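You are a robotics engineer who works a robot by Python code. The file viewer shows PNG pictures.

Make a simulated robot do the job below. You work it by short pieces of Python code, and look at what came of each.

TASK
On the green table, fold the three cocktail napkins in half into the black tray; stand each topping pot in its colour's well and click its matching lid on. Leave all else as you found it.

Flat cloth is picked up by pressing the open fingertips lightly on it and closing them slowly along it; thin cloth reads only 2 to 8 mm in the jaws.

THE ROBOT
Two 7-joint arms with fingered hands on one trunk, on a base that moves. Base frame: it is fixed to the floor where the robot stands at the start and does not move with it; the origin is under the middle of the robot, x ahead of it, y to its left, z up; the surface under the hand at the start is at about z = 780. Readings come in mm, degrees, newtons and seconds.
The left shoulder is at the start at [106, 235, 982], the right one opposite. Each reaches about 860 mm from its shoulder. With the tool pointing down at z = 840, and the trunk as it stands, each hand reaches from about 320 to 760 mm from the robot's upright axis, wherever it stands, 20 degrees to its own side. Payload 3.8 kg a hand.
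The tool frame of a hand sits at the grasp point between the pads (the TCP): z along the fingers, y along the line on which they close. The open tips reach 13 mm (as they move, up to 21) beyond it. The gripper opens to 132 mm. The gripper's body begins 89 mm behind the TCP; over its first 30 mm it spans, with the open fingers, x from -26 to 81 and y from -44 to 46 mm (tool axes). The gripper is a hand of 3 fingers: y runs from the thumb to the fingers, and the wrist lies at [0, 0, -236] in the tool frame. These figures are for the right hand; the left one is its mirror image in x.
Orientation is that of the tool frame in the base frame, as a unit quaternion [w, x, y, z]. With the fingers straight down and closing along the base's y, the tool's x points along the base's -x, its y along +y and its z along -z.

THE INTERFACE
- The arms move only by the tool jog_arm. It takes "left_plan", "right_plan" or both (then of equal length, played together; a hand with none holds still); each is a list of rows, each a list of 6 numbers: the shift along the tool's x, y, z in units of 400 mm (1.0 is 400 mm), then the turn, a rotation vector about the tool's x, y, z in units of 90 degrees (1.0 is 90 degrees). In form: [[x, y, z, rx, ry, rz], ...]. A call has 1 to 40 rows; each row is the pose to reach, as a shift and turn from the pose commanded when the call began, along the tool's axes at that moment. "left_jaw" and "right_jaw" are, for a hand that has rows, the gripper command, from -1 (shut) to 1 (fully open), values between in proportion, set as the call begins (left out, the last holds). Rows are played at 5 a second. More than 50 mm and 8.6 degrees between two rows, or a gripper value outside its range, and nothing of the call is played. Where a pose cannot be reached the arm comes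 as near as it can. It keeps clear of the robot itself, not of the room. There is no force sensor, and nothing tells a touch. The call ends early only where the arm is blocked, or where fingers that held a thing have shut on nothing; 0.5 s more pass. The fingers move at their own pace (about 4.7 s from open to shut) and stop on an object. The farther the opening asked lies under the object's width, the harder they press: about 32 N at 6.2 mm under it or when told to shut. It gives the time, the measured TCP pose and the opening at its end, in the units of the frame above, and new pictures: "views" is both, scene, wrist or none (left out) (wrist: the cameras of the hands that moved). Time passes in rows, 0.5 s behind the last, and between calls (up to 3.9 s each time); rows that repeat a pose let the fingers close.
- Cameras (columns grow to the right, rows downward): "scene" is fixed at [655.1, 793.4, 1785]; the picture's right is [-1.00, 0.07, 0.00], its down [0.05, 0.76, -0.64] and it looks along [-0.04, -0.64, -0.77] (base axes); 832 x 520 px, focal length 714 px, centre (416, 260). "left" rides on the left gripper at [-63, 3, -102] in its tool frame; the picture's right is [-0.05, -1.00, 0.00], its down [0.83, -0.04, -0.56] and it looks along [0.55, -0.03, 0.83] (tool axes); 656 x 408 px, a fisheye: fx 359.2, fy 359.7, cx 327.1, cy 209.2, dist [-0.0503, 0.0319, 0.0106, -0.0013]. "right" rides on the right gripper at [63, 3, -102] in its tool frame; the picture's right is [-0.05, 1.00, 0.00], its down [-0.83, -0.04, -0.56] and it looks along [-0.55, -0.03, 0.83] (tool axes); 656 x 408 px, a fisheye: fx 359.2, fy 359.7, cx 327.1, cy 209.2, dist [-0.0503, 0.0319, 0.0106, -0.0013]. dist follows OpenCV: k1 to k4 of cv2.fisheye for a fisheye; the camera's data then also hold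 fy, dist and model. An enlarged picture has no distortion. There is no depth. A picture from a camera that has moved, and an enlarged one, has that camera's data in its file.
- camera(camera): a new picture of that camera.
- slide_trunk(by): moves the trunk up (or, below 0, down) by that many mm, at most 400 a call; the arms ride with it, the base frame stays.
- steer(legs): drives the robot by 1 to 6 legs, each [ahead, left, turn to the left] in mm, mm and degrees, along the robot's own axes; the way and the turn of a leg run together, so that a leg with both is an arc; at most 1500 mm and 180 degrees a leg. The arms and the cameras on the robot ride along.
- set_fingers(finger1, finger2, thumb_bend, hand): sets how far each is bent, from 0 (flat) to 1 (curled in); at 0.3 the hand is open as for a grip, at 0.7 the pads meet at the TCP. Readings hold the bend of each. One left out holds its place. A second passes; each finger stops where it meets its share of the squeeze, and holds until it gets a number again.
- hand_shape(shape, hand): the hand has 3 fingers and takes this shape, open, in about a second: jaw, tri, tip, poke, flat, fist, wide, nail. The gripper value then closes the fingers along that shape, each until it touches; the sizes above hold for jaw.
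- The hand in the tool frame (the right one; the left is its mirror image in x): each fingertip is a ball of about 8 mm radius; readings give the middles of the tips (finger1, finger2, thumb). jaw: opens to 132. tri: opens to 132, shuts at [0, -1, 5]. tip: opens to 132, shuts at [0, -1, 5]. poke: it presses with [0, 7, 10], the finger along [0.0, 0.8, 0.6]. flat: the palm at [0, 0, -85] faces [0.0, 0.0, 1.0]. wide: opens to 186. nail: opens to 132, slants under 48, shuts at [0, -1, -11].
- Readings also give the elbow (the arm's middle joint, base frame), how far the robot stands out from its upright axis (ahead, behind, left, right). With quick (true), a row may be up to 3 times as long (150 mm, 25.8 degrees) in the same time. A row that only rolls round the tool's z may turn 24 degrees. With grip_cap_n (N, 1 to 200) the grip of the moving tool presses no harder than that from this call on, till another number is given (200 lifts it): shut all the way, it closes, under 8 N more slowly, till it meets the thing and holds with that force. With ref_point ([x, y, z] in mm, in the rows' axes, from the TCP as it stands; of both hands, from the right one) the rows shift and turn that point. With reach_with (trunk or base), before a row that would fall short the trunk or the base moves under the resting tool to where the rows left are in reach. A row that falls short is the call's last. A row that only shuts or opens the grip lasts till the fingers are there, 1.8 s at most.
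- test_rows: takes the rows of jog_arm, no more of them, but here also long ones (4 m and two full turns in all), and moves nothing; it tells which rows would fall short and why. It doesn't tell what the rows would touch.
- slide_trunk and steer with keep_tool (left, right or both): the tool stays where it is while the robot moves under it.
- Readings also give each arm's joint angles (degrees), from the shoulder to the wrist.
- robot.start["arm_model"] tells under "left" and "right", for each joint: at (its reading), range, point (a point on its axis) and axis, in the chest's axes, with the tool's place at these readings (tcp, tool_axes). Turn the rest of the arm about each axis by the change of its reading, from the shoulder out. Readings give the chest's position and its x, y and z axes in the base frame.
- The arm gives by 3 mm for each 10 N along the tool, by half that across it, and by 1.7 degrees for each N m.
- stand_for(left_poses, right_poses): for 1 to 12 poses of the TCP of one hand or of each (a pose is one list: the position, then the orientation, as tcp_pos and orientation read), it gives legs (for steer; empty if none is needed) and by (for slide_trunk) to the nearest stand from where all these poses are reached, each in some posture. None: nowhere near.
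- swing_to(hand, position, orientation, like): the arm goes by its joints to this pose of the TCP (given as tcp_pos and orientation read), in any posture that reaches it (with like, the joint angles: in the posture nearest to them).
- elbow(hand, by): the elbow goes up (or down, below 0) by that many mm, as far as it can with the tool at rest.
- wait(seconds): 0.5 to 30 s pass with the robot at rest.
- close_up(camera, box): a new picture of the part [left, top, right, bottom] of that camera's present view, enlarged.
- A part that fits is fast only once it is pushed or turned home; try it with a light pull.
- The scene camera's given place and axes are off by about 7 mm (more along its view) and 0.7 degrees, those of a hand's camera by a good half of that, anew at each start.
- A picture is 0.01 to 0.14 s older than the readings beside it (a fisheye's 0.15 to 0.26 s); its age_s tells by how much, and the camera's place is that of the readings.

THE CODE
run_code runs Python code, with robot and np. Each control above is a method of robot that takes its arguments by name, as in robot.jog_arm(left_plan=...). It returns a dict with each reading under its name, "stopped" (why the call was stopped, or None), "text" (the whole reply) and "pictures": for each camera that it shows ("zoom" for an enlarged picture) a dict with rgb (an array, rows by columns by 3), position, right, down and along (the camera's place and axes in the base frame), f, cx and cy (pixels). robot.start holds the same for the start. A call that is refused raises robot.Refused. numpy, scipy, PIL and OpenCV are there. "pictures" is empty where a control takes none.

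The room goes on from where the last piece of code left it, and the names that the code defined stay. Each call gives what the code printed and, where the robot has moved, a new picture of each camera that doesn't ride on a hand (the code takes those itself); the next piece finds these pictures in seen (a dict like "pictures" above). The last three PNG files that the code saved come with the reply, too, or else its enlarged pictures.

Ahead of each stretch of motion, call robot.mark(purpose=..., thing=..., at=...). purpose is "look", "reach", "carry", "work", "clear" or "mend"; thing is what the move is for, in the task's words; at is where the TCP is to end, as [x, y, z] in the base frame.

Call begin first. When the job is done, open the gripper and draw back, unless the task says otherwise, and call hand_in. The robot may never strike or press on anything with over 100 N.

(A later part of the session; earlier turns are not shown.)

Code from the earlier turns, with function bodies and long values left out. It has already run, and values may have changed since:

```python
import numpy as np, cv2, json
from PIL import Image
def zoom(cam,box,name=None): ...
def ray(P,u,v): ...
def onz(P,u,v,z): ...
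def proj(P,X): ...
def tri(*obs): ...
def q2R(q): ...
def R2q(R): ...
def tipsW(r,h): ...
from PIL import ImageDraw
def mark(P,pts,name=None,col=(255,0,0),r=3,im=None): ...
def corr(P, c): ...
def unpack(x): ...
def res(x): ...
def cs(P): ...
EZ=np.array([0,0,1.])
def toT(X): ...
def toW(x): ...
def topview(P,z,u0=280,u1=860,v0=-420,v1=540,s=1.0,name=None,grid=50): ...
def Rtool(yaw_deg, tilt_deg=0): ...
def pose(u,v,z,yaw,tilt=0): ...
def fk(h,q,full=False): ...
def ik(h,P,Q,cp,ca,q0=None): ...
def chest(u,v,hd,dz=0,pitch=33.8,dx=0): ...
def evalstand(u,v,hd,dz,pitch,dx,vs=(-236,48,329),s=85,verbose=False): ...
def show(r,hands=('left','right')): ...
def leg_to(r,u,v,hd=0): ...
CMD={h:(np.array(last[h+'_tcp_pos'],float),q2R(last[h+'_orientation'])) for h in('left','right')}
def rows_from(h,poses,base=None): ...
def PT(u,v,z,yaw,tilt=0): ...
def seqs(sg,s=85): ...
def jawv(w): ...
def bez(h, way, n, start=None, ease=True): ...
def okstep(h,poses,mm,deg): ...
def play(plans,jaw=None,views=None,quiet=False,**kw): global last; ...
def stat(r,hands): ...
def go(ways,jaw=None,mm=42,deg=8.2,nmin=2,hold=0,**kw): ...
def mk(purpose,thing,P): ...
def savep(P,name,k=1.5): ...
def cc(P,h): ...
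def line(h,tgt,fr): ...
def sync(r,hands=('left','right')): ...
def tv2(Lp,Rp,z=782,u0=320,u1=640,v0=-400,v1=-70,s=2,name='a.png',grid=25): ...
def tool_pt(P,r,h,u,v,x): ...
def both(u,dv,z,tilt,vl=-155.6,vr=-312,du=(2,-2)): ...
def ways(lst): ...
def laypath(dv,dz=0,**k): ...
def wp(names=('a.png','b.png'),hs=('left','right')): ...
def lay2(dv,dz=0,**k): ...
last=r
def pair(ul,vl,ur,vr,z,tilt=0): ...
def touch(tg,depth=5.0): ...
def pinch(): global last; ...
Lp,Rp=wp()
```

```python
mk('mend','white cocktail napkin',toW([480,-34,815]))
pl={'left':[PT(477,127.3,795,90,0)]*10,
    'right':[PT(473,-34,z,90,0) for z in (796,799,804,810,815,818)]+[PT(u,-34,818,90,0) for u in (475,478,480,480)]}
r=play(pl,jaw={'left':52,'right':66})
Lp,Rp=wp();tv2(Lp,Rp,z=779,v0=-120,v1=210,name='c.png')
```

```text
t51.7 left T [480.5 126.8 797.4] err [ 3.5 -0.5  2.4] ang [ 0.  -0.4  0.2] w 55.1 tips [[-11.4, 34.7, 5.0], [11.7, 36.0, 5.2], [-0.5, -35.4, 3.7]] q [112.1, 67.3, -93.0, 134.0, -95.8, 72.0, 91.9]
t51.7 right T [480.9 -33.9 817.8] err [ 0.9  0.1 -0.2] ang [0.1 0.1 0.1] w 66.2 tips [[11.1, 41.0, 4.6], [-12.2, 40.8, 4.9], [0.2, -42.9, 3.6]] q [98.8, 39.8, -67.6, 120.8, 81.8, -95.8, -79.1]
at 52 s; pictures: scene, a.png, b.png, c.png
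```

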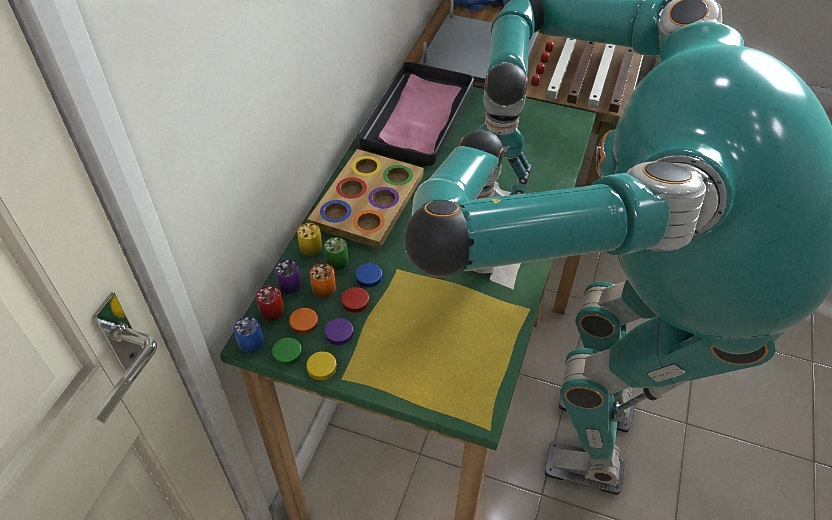

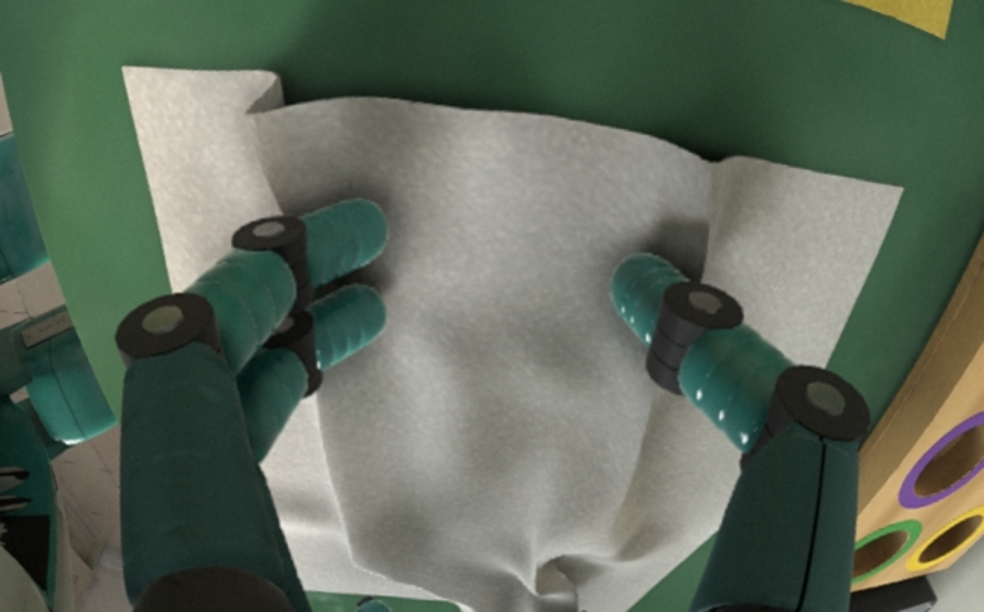

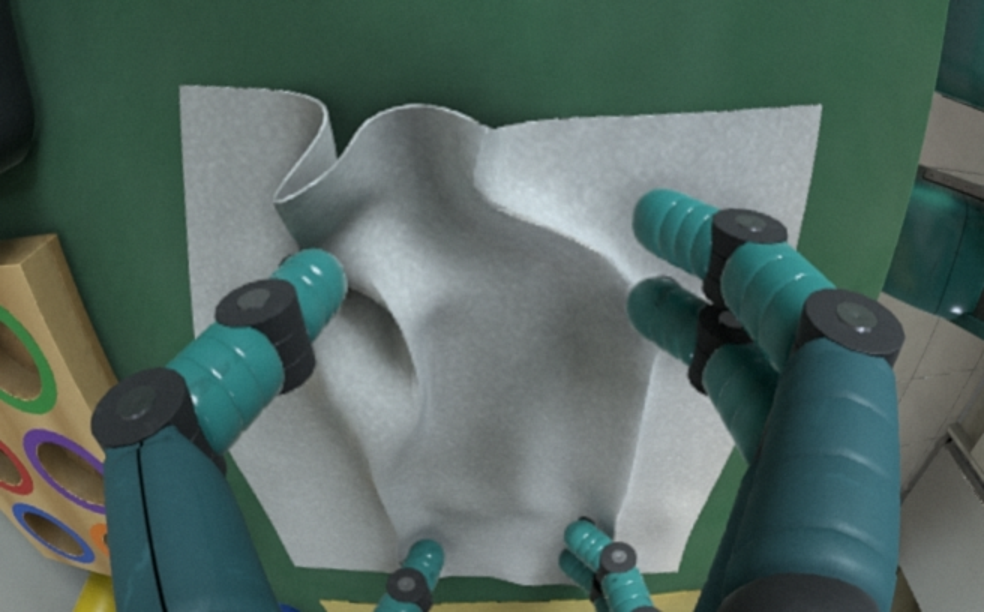

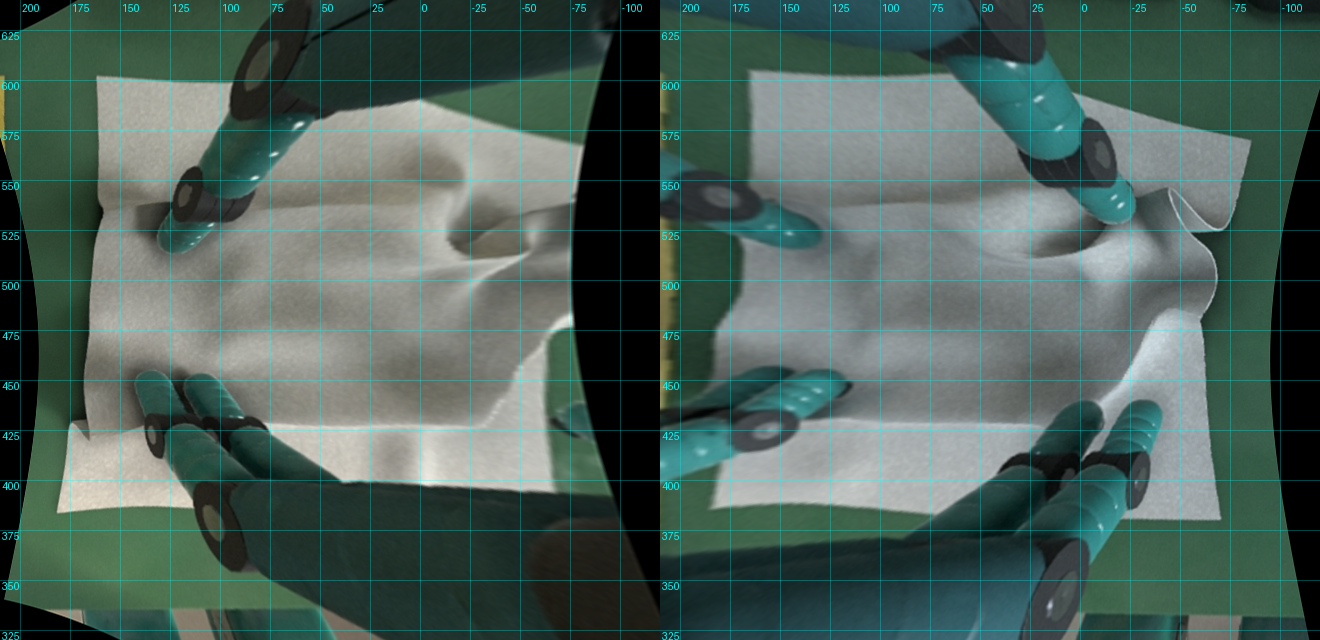

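```python
TH_T=np.array([0,-74.7,3.7]);FI_T=np.array([0,73.8,5.0])
def ball(tip,u,v,z,tilt):
    R=Rtool(90,tilt);return (toW([u,v,z])-R@tip,R)
wl=[PT(478,127,812,90,0),ball(FI_T,404,125,805,4),ball(FI_T,404,125,787,5),ball(FI_T,371,125,787,5),PT(470,127,815,90,2)]
wr=[ball(TH_T,560,-55,810,-10),ball(TH_T,560,-55,787,-10),ball(TH_T,583,-55,787,-10),ball(FI_T,402,-40,787,7),ball(FI_T,371,-40,787,7)]
t=robot.test_rows(left_plan=rows_from('left',wl),right_plan=rows_from('right',wr));print(t['text'])
```

```text
every row is in reach
left fingertips at the last pose, as now bent (base frame): [[455.0, -40.0, 808.0], [446.0, -62.0, 808.0], [517.0, -79.0, 811.0]]
right fingertips at the last pose, as now bent (base frame): [[353.0, -204.0, 791.0], [362.0, -182.0, 791.0], [433.0, -225.0, 802.0]]
at 52 s; pictures: scene
```

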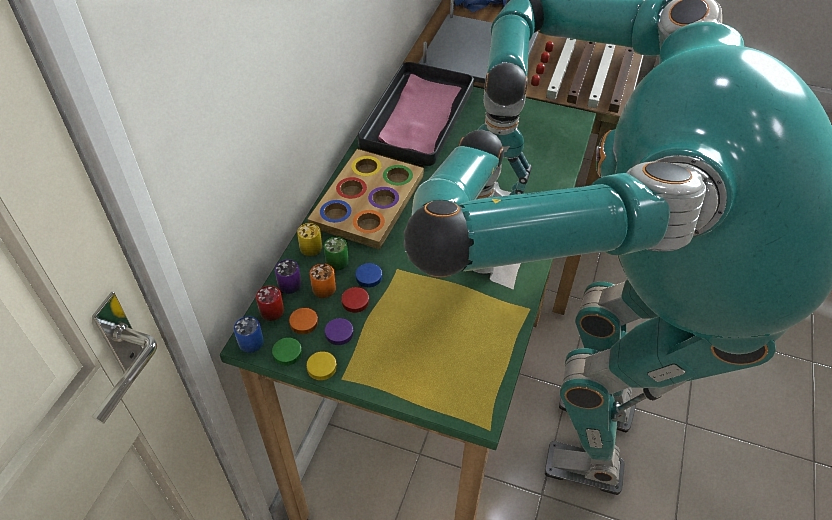

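```python
mk('mend','white cocktail napkin',ball(TH_T,560,-55,787,-10)[0])
pl={'left':bez('left',[PT(478,127,822,90,0),ball(FI_T,404,127,815,3)],15),
    'right':bez('right',[PT(484,-42,834,90,-3),ball(TH_T,561,-53,812,-10)],15)}
r=play(pl,jaw=132)
if not r['stopped']:
    r=play({'right':line('right',ball(TH_T,561,-53,786,-10),[.35,.68,.9,1])})
Lp,Rp=wp();tv2(Lp,Rp,z=779,v0=-120,v1=210,name='c.png')
```

```text
t55.1 left T [478.3 127.1 823. ] err [ 0.8  0.1 -0.9] ang [0.1 0.  0.2] w 131.5 tips [[-11.7, 74.2, 4.8], [11.6, 74.5, 5.4], [-0.2, -75.3, 3.6]] q [114.6, 68.9, -90.8, 137.3, -94.9, 74.2, 94.2]
t55.1 right T [489.5 -52.6 827.9] err [ 1.4  0.4 -0.7] ang [ 0.  -0.1  0.2] w 132.0 tips [[12.3, 73.6, 5.7], [-11.6, 73.6, 6.2], [0.6, -75.1, 4.9]] q [97.5, 42.8, -64.1, 114.0, 91.9, -96.9, -88.3]
t56.4 right T [489.  -52.2 806.5] err [0.9 0.8 3.9] ang [ 0.  -1.5  0.1] w 131.9 tips [[12.3, 73.6, 5.7], [-11.6, 73.6, 6.2], [0.3, -74.5, 3.5]] q [95.6, 42.3, -65.8, 114.6, 87.9, -95.3, -88.0]
at 56 s; pictures: scene, a.png, b.png, c.png
```

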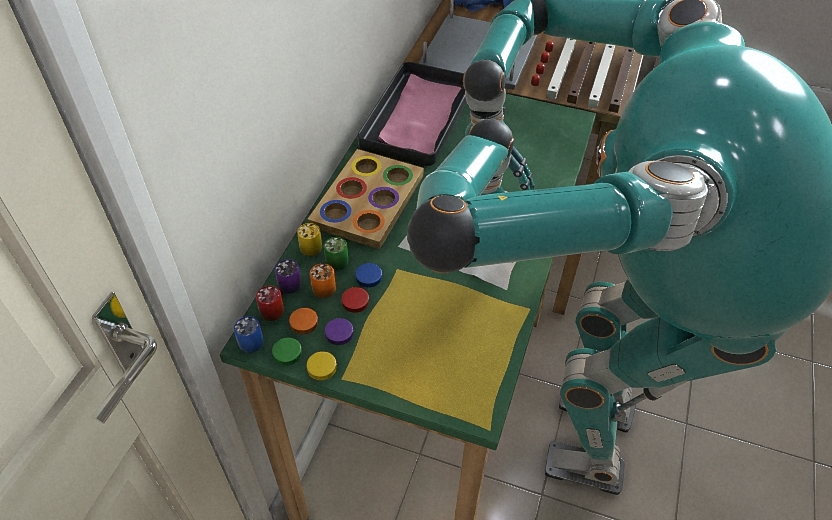

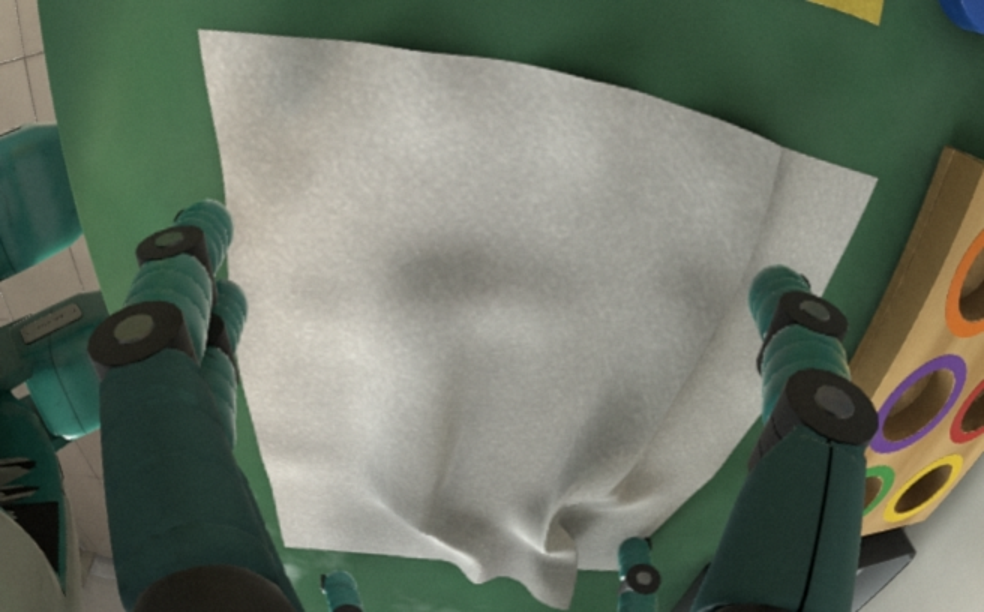

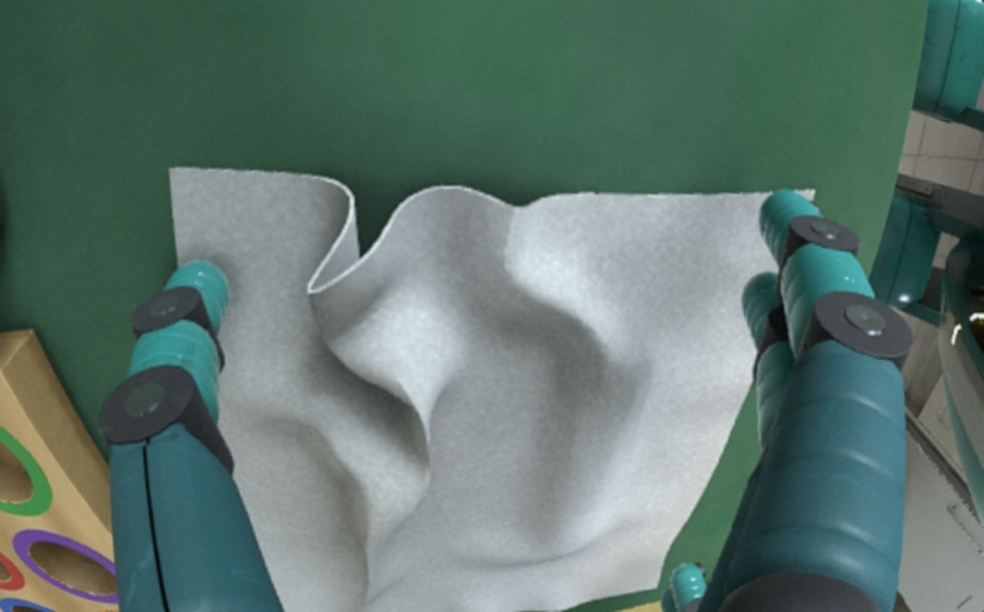

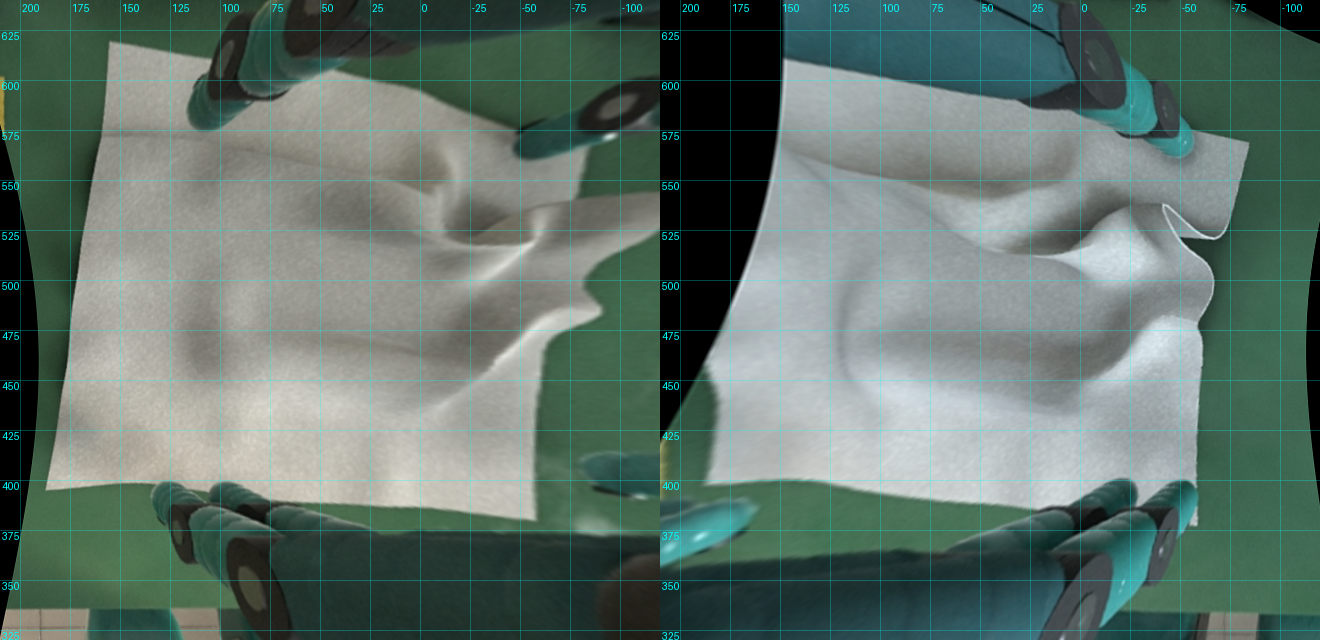

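```python
r=play({'right':line('right',ball(TH_T,583,-53,787.5,-10),[.12,.3,.5,.7,.88,1])})
pl={'right':bez('right',[ball(TH_T,582,-52,803,-8),ball(FI_T,404,-26,812,4),ball(FI_T,400,-24,799,7)],9),
    'left':bez('left',[ball(FI_T,415,130,801,5)],9)}
r=play(pl,views='wrist')
Lp,Rp=wp();tv2(Lp,Rp,z=779,v0=-120,v1=210,name='c.png')
```

```text
t58.1 right T [509.9 -51.9 807. ] err [-0.2  1.1  2.9] ang [ 0.1 -1.   0.1] w 131.8 tips [[12.3, 73.6, 5.7], [-11.6, 73.6, 6.2], [0.3, -77.8, 2.5]] q [96.0, 42.1, -65.5, 109.9, 88.6, -95.5, -92.4]
t60.5 right T [473.7 -23.5 813. ] err [1.1 0.5 0. ] ang [-0.1 -0.1  0. ] w 132.0 tips [[12.3, 73.6, 5.7], [-11.6, 73.6, 6.2], [0.0, -74.6, 4.2]] q [99.5, 36.8, -70.2, 125.4, 73.9, -97.6, -72.1]
t60.5 left T [488.2 130.3 811.9] err [ 0.1  0.3 -0.5] ang [0.3 0.  0.1] w 131.5 tips [[-11.7, 74.2, 4.8], [11.6, 74.5, 5.4], [-0.2, -75.3, 3.6]] q [113.1, 68.7, -91.7, 136.8, -99.1, 73.8, 94.5]
at 60 s; pictures: scene, a.png, b.png, c.png
```

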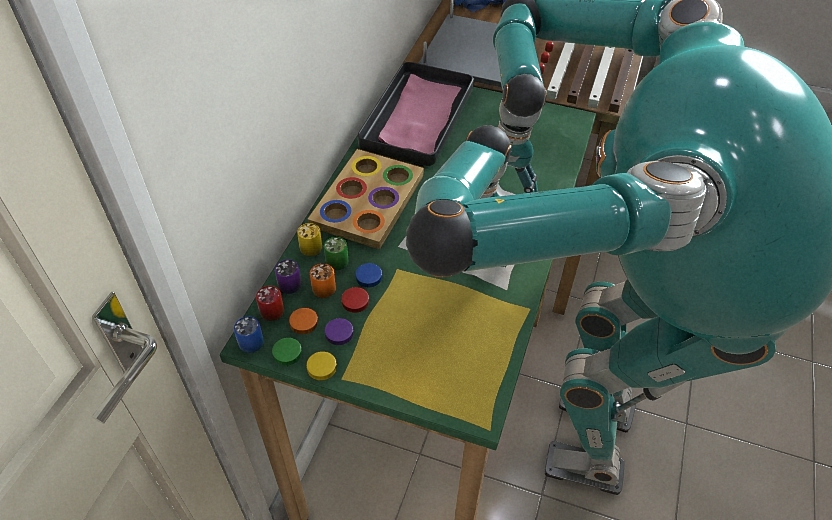

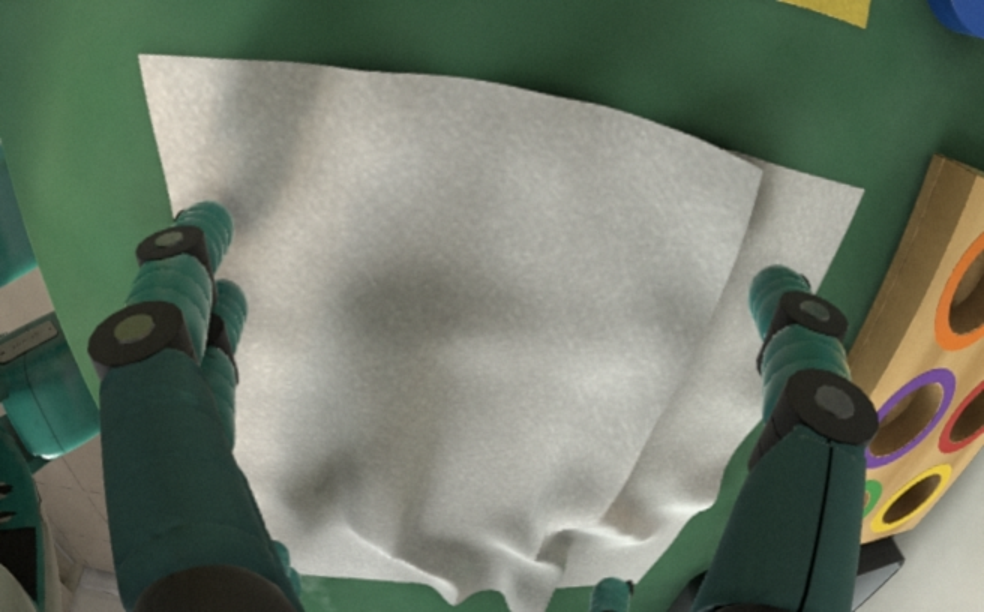

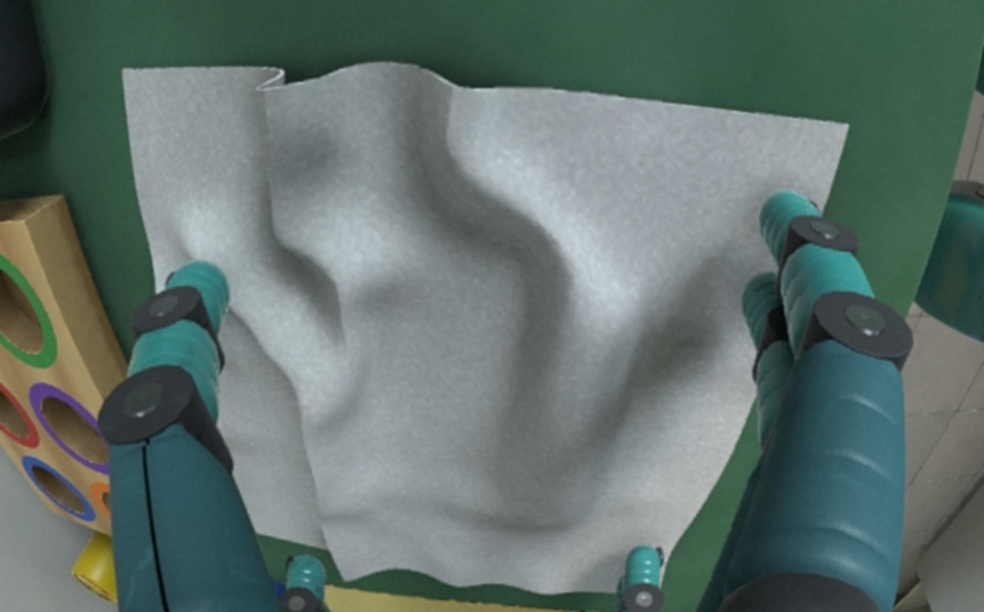

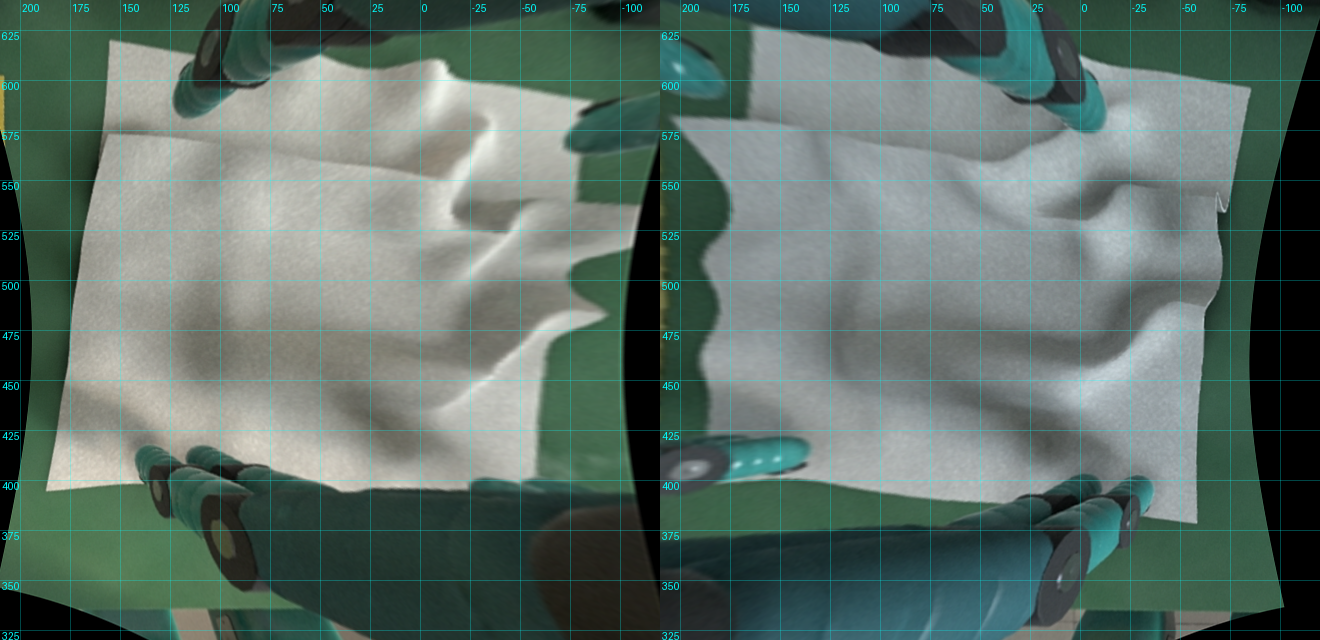

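```python
fr=[.45,.8,1]
r=play({'left':line('left',ball(FI_T,415,130,786.5,5),fr),'right':line('right',ball(FI_T,400,-24,786.5,7),fr)})
fr=[.06,.16,.28,.41,.54,.67,.8,.92,1]
if not r['stopped']:
    r=play({'left':line('left',ball(FI_T,371,126,787,5),fr),'right':line('right',ball(FI_T,361,-28,787,7),fr)})
Lp,Rp=wp();tv2(Lp,Rp,z=779,v0=-120,v1=210,name='c.png')
```

```text
t61.4 left T [489.2 129.9 800.9] err [ 1.2 -0.1  3. ] ang [-0.1  0.8 -0.2] w 131.5 tips [[-11.8, 75.2, 5.3], [12.3, 75.2, 5.1], [-0.2, -75.3, 3.6]] q [111.4, 68.2, -92.1, 135.7, -100.1, 72.7, 93.4]
t61.4 right T [473.7 -23.6 803.4] err [1.  0.4 2.9] ang [0.1 0.7 0.1] w 132.0 tips [[12.3, 73.6, 5.7], [-12.2, 74.3, 5.1], [0.0, -74.6, 4.2]] q [98.4, 36.9, -70.9, 124.5, 73.3, -96.6, -73.2]
t63.8 left T [447.1 123.6 800.9] err [ 3.  -2.4  2.5] ang [-0.5  0.9  0.2] w 131.2 tips [[-11.8, 73.6, 5.1], [12.6, 71.2, 7.3], [-0.2, -75.3, 3.6]] q [136.6, 61.1, -121.7, 142.7, -102.6, 53.5, 107.9]
t63.8 right T [434.5 -28.4 801.7] err [ 0.8 -0.4  0.7] ang [0.  0.4 0. ] w 131.3 tips [[12.5, 74.3, 5.0], [-12.2, 79.7, 2.0], [0.0, -74.6, 4.2]] q [98.2, 35.2, -72.8, 131.2, 72.2, -98.2, -64.8]
at 64 s; pictures: scene, a.png, b.png, c.png
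```

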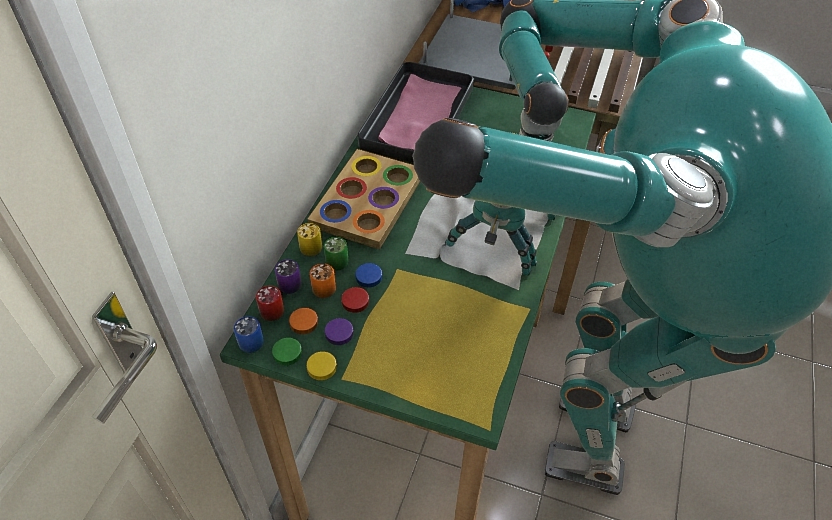

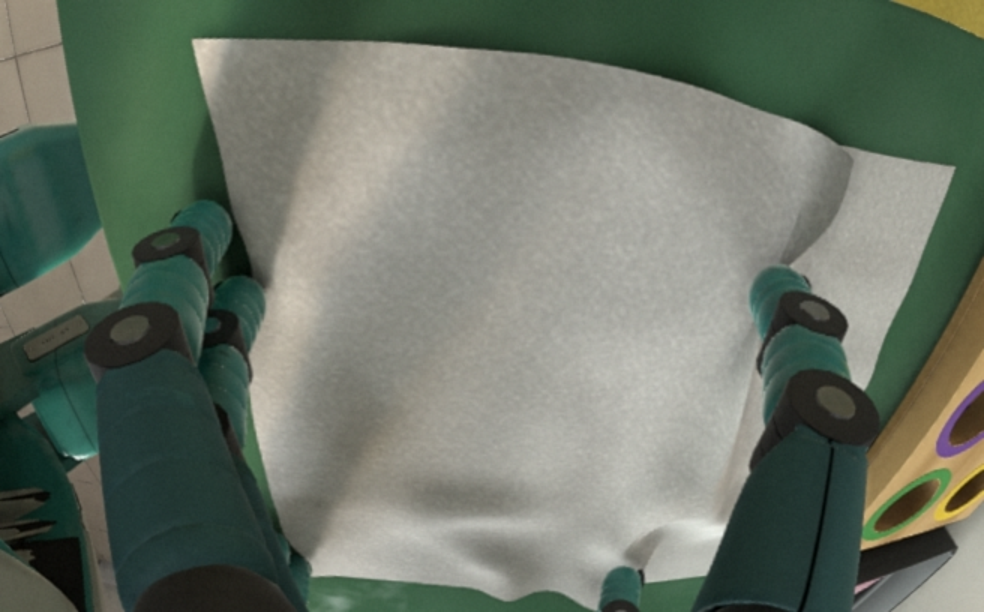

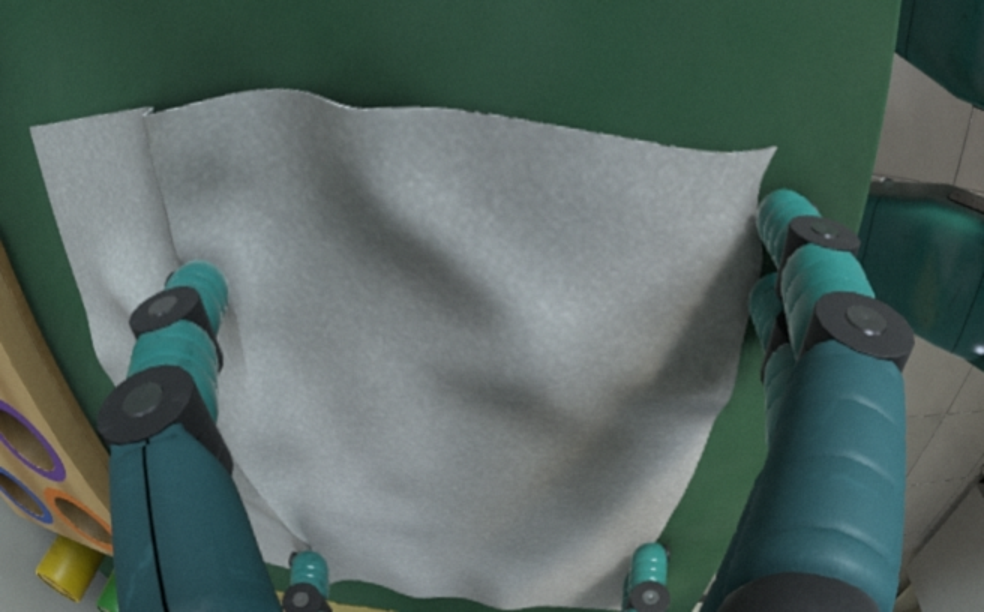

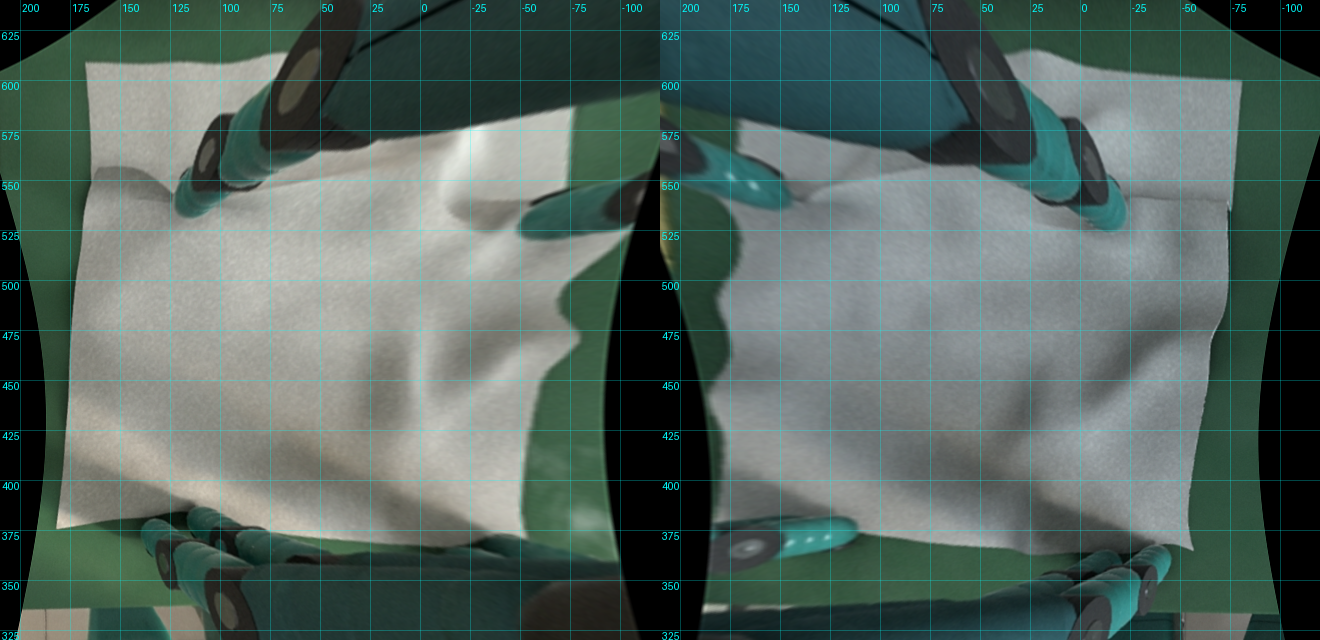

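```python
mk('reach','white cocktail napkin',toW([489,-30,797]))
pl={'left':bez('left',[ball(FI_T,372,126,806,4),PT(475,126,828,90,1),PT(500,126,822,90,0)],15),
    'right':bez('right',[ball(FI_T,362,-28,806,6),PT(465,-29,830,90,2),PT(489,-30,822,90,0)],15)}
r=play(pl,jaw=50)
Lp,Rp=wp();tv2(Lp,Rp,z=779,v0=-120,v1=210,name='c.png')
```

```text
t68.0 left T [500.6 125.8 821.8] err [ 0.6 -0.2 -0.2] ang [-0.2 -0.  -0.1] w 49.4 tips [[-12.4, 34.0, 5.0], [12.7, 32.4, 4.7], [0.4, -33.6, 3.2]] q [140.0, 62.4, -121.9, 129.8, -83.3, 53.1, 85.4]
t68.0 right T [489.7 -29.9 821.5] err [ 0.7  0.1 -0.5] ang [-0.3 -0.1  0.3] w 49.1 tips [[11.7, 33.4, 5.3], [-11.9, 33.7, 5.3], [-1.0, -34.5, 3.8]] q [99.3, 39.1, -67.3, 118.7, 82.0, -96.4, -80.5]
at 68 s; pictures: scene, a.png, b.png, c.png
```

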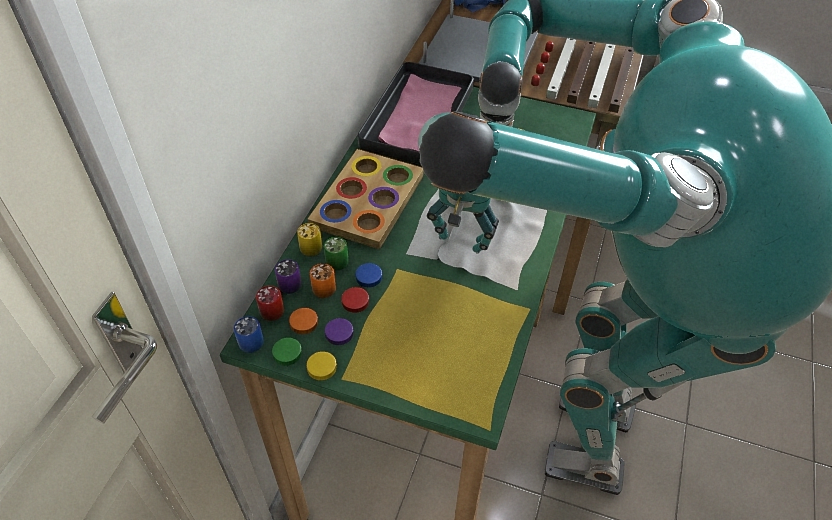

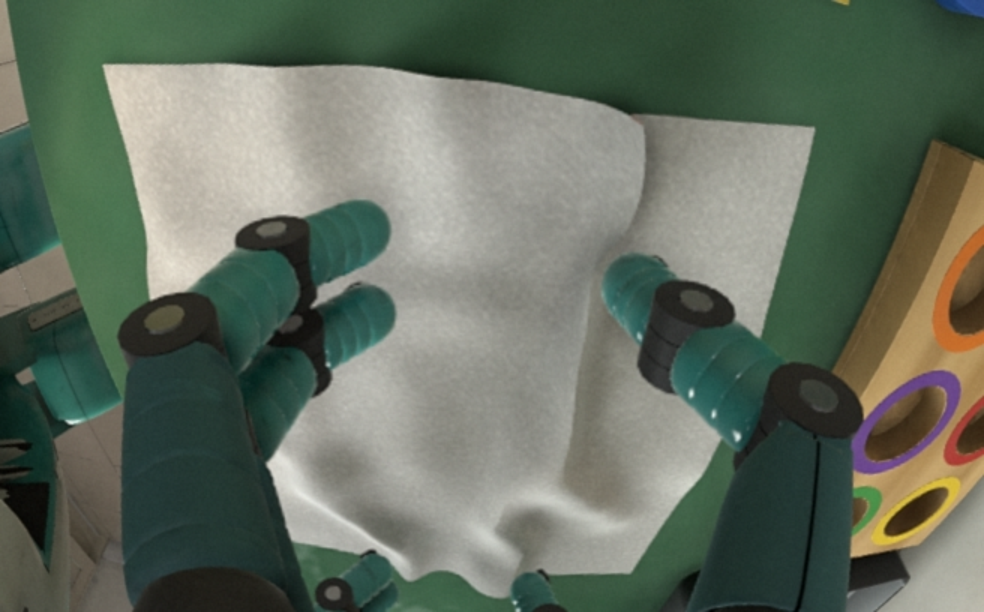

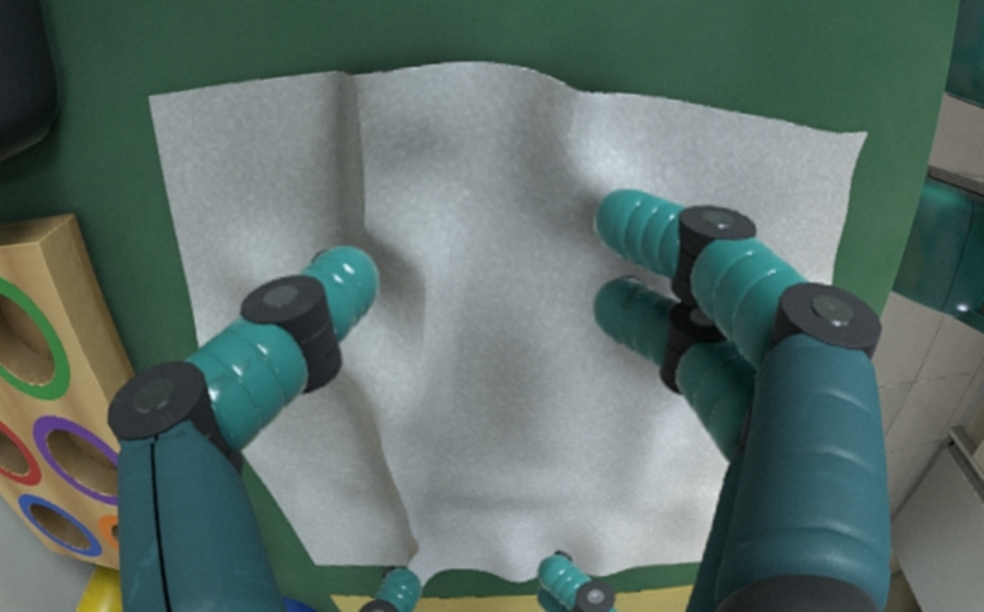

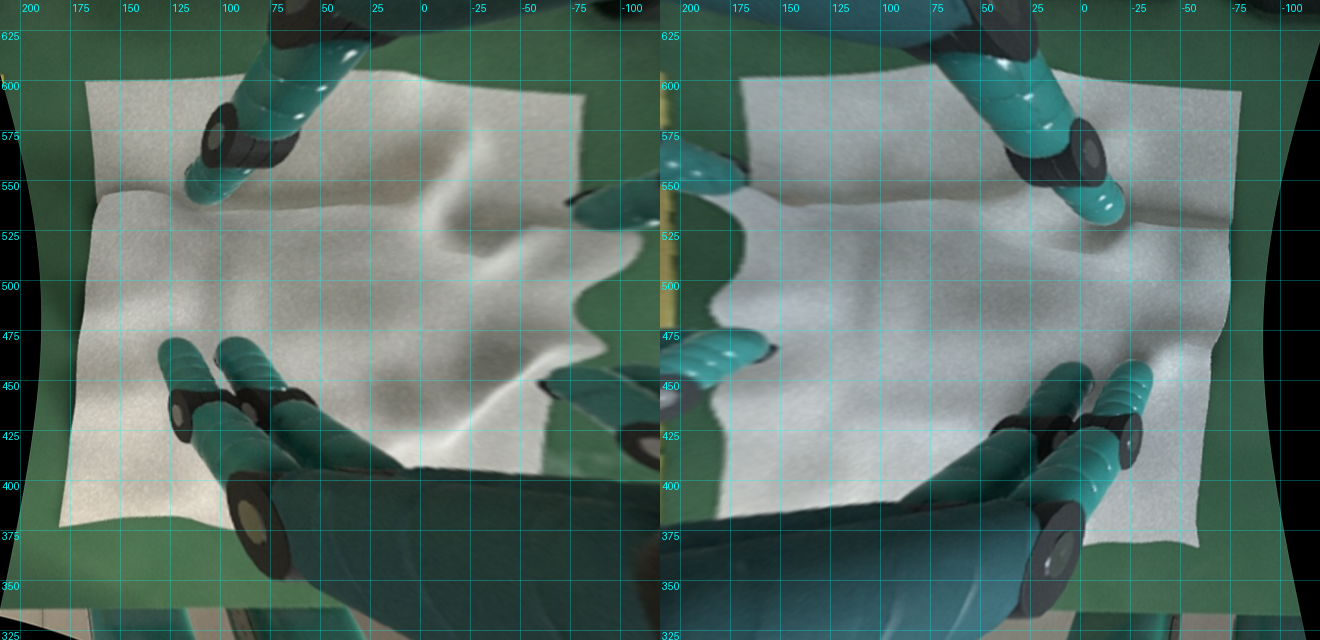

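```python
def sideview(P,vfun,u0=350,u1=620,z0=770,z1=820,s=4):
    us=np.arange(u0,u1,1/s);zs=np.arange(z1,z0,-1/s)
    ZZ,UU=np.meshgrid(zs,us,indexing='ij')
    X=toW(np.c_[UU.ravel(),vfun(UU.ravel()),ZZ.ravel()])
    p=proj(P,X).astype(np.float32).reshape(*UU.shape,2)
    im=Image.fromarray(cv2.remap(P['rgb'],p[...,0],p[...,1],cv2.INTER_CUBIC));d=ImageDraw.Draw(im,'RGBA')
    for u in range(u0,u1,25): d.line([(u-u0)*s,0,(u-u0)*s,im.height],fill=(255,0,0,70));d.text(((u-u0)*s+2,2),str(u),fill=(255,0,0,255))
    for z in range(z0,z1,10): d.line([0,(z1-z)*s,im.width,(z1-z)*s],fill=(255,0,0,70));d.text((2,(z1-z)*s),str(z),fill=(255,0,0,255))
    return im
vl=lambda u:np.interp(u,[377,410,470,500,540,600],[180,174,171,167,162,167])
vr=lambda u:np.interp(u,[367,385,465,480,525,594],[-59,-58,-65,-73,-75,-80])
Zw=zoom('scene',[400,200,540,300],'b.png')
ims=[sideview(cc(Rp,'r'),lambda u:vl(u)+2),sideview(cs(Zw),lambda u:vl(u)-0),sideview(cc(Lp,'l'),vr)]
im=Image.new('RGB',(ims[0].width,ims[0].height*3))
for i,x in enumerate(ims): im.paste(x,(0,i*x.height))
im.save('a.png')
```

```text
at 68 s; pictures: b.png, a.png
```

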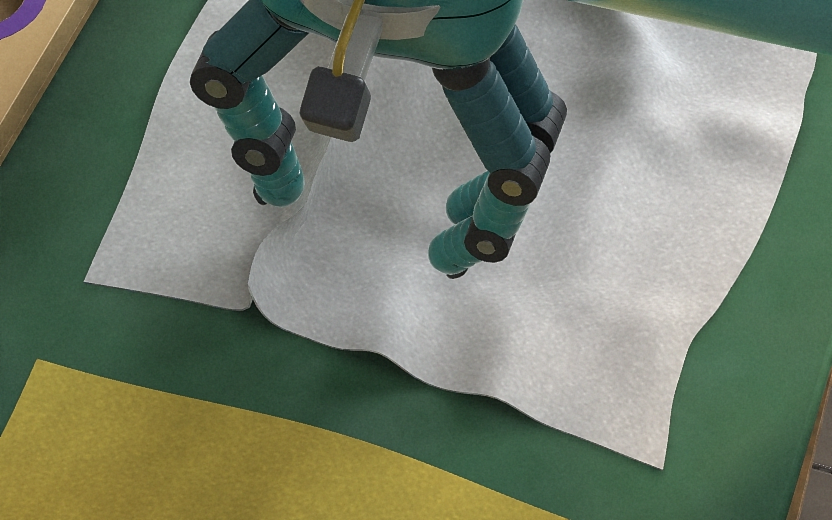

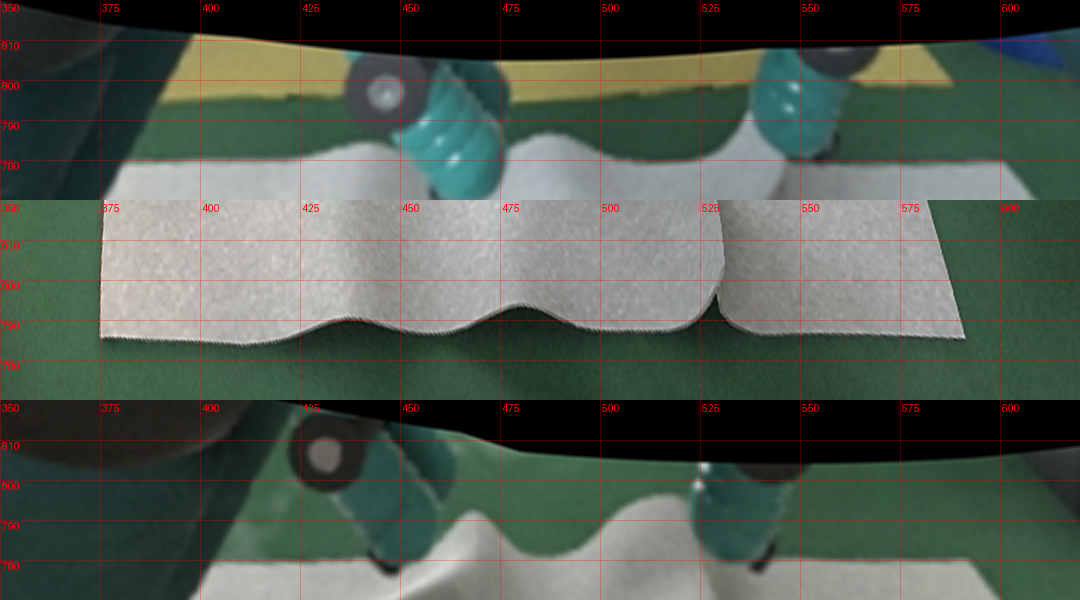

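```python
T50=np.array([0,-34,3.7])
mk('mend','white cocktail napkin',ball(T50,585,-40,787,-12)[0])
r=go({'left':[ball(T50,560,130,812,-10),ball(T50,563,132,799,-12),ball(T50,563,132,787,-12)],'right':[ball(T50,555,-42,812,-10),ball(T50,558,-46,799,-12),ball(T50,558,-46,787,-12)]},mm=12,deg=4)
fr=[.1,.26,.44,.62,.8,.93,1]
if not r['stopped']:
    r=play({'left':line('left',ball(T50,588,132,787.5,-12),fr),'right':line('right',ball(T50,581,-48,787.5,-12),fr)})
Lp,Rp=wp();tv2(Lp,Rp,z=779,v0=-120,v1=210,name='c.png')
```

```text
t69.9 left T [534.  131.6 803.8] err [ 3.4 -0.4  6.1] ang [ 0.1 -1.5  0.2] w 49.2 tips [[-12.4, 34.0, 5.0], [12.7, 32.4, 4.7], [-0.3, -31.1, 3.1]] q [133.3, 59.3, -119.5, 113.0, -66.6, 58.7, 64.8]
t69.9 right T [528.7 -45.7 803.1] err [3.2 0.3 5.4] ang [-0.1 -0.9  0.1] w 48.6 tips [[11.7, 33.4, 5.3], [-11.9, 33.7, 5.3], [-0.5, -31.1, 3.4]] q [96.5, 40.0, -65.4, 103.1, 89.7, -96.1, -96.9]
t71.8 left T [550.3 130.8 804.6] err [-5.2 -1.2  6.4] ang [-0.  -0.4 -0. ] w 47.8 tips [[-12.4, 34.0, 5.0], [12.7, 32.4, 4.7], [0.0, -29.5, 2.7]] q [131.7, 58.0, -118.0, 107.6, -63.9, 61.1, 60.4]
t71.8 right T [544.2 -46.1 803.8] err [-4.3  1.9  5.6] ang [ 0.  -0.2  0.4] w 48.8 tips [[11.7, 33.4, 5.3], [-11.9, 33.7, 5.3], [0.5, -31.8, 3.9]] q [97.1, 39.3, -65.2, 98.5, 90.3, -96.6, -101.0]
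at 72 s; pictures: scene, a.png, b.png, c.png
```

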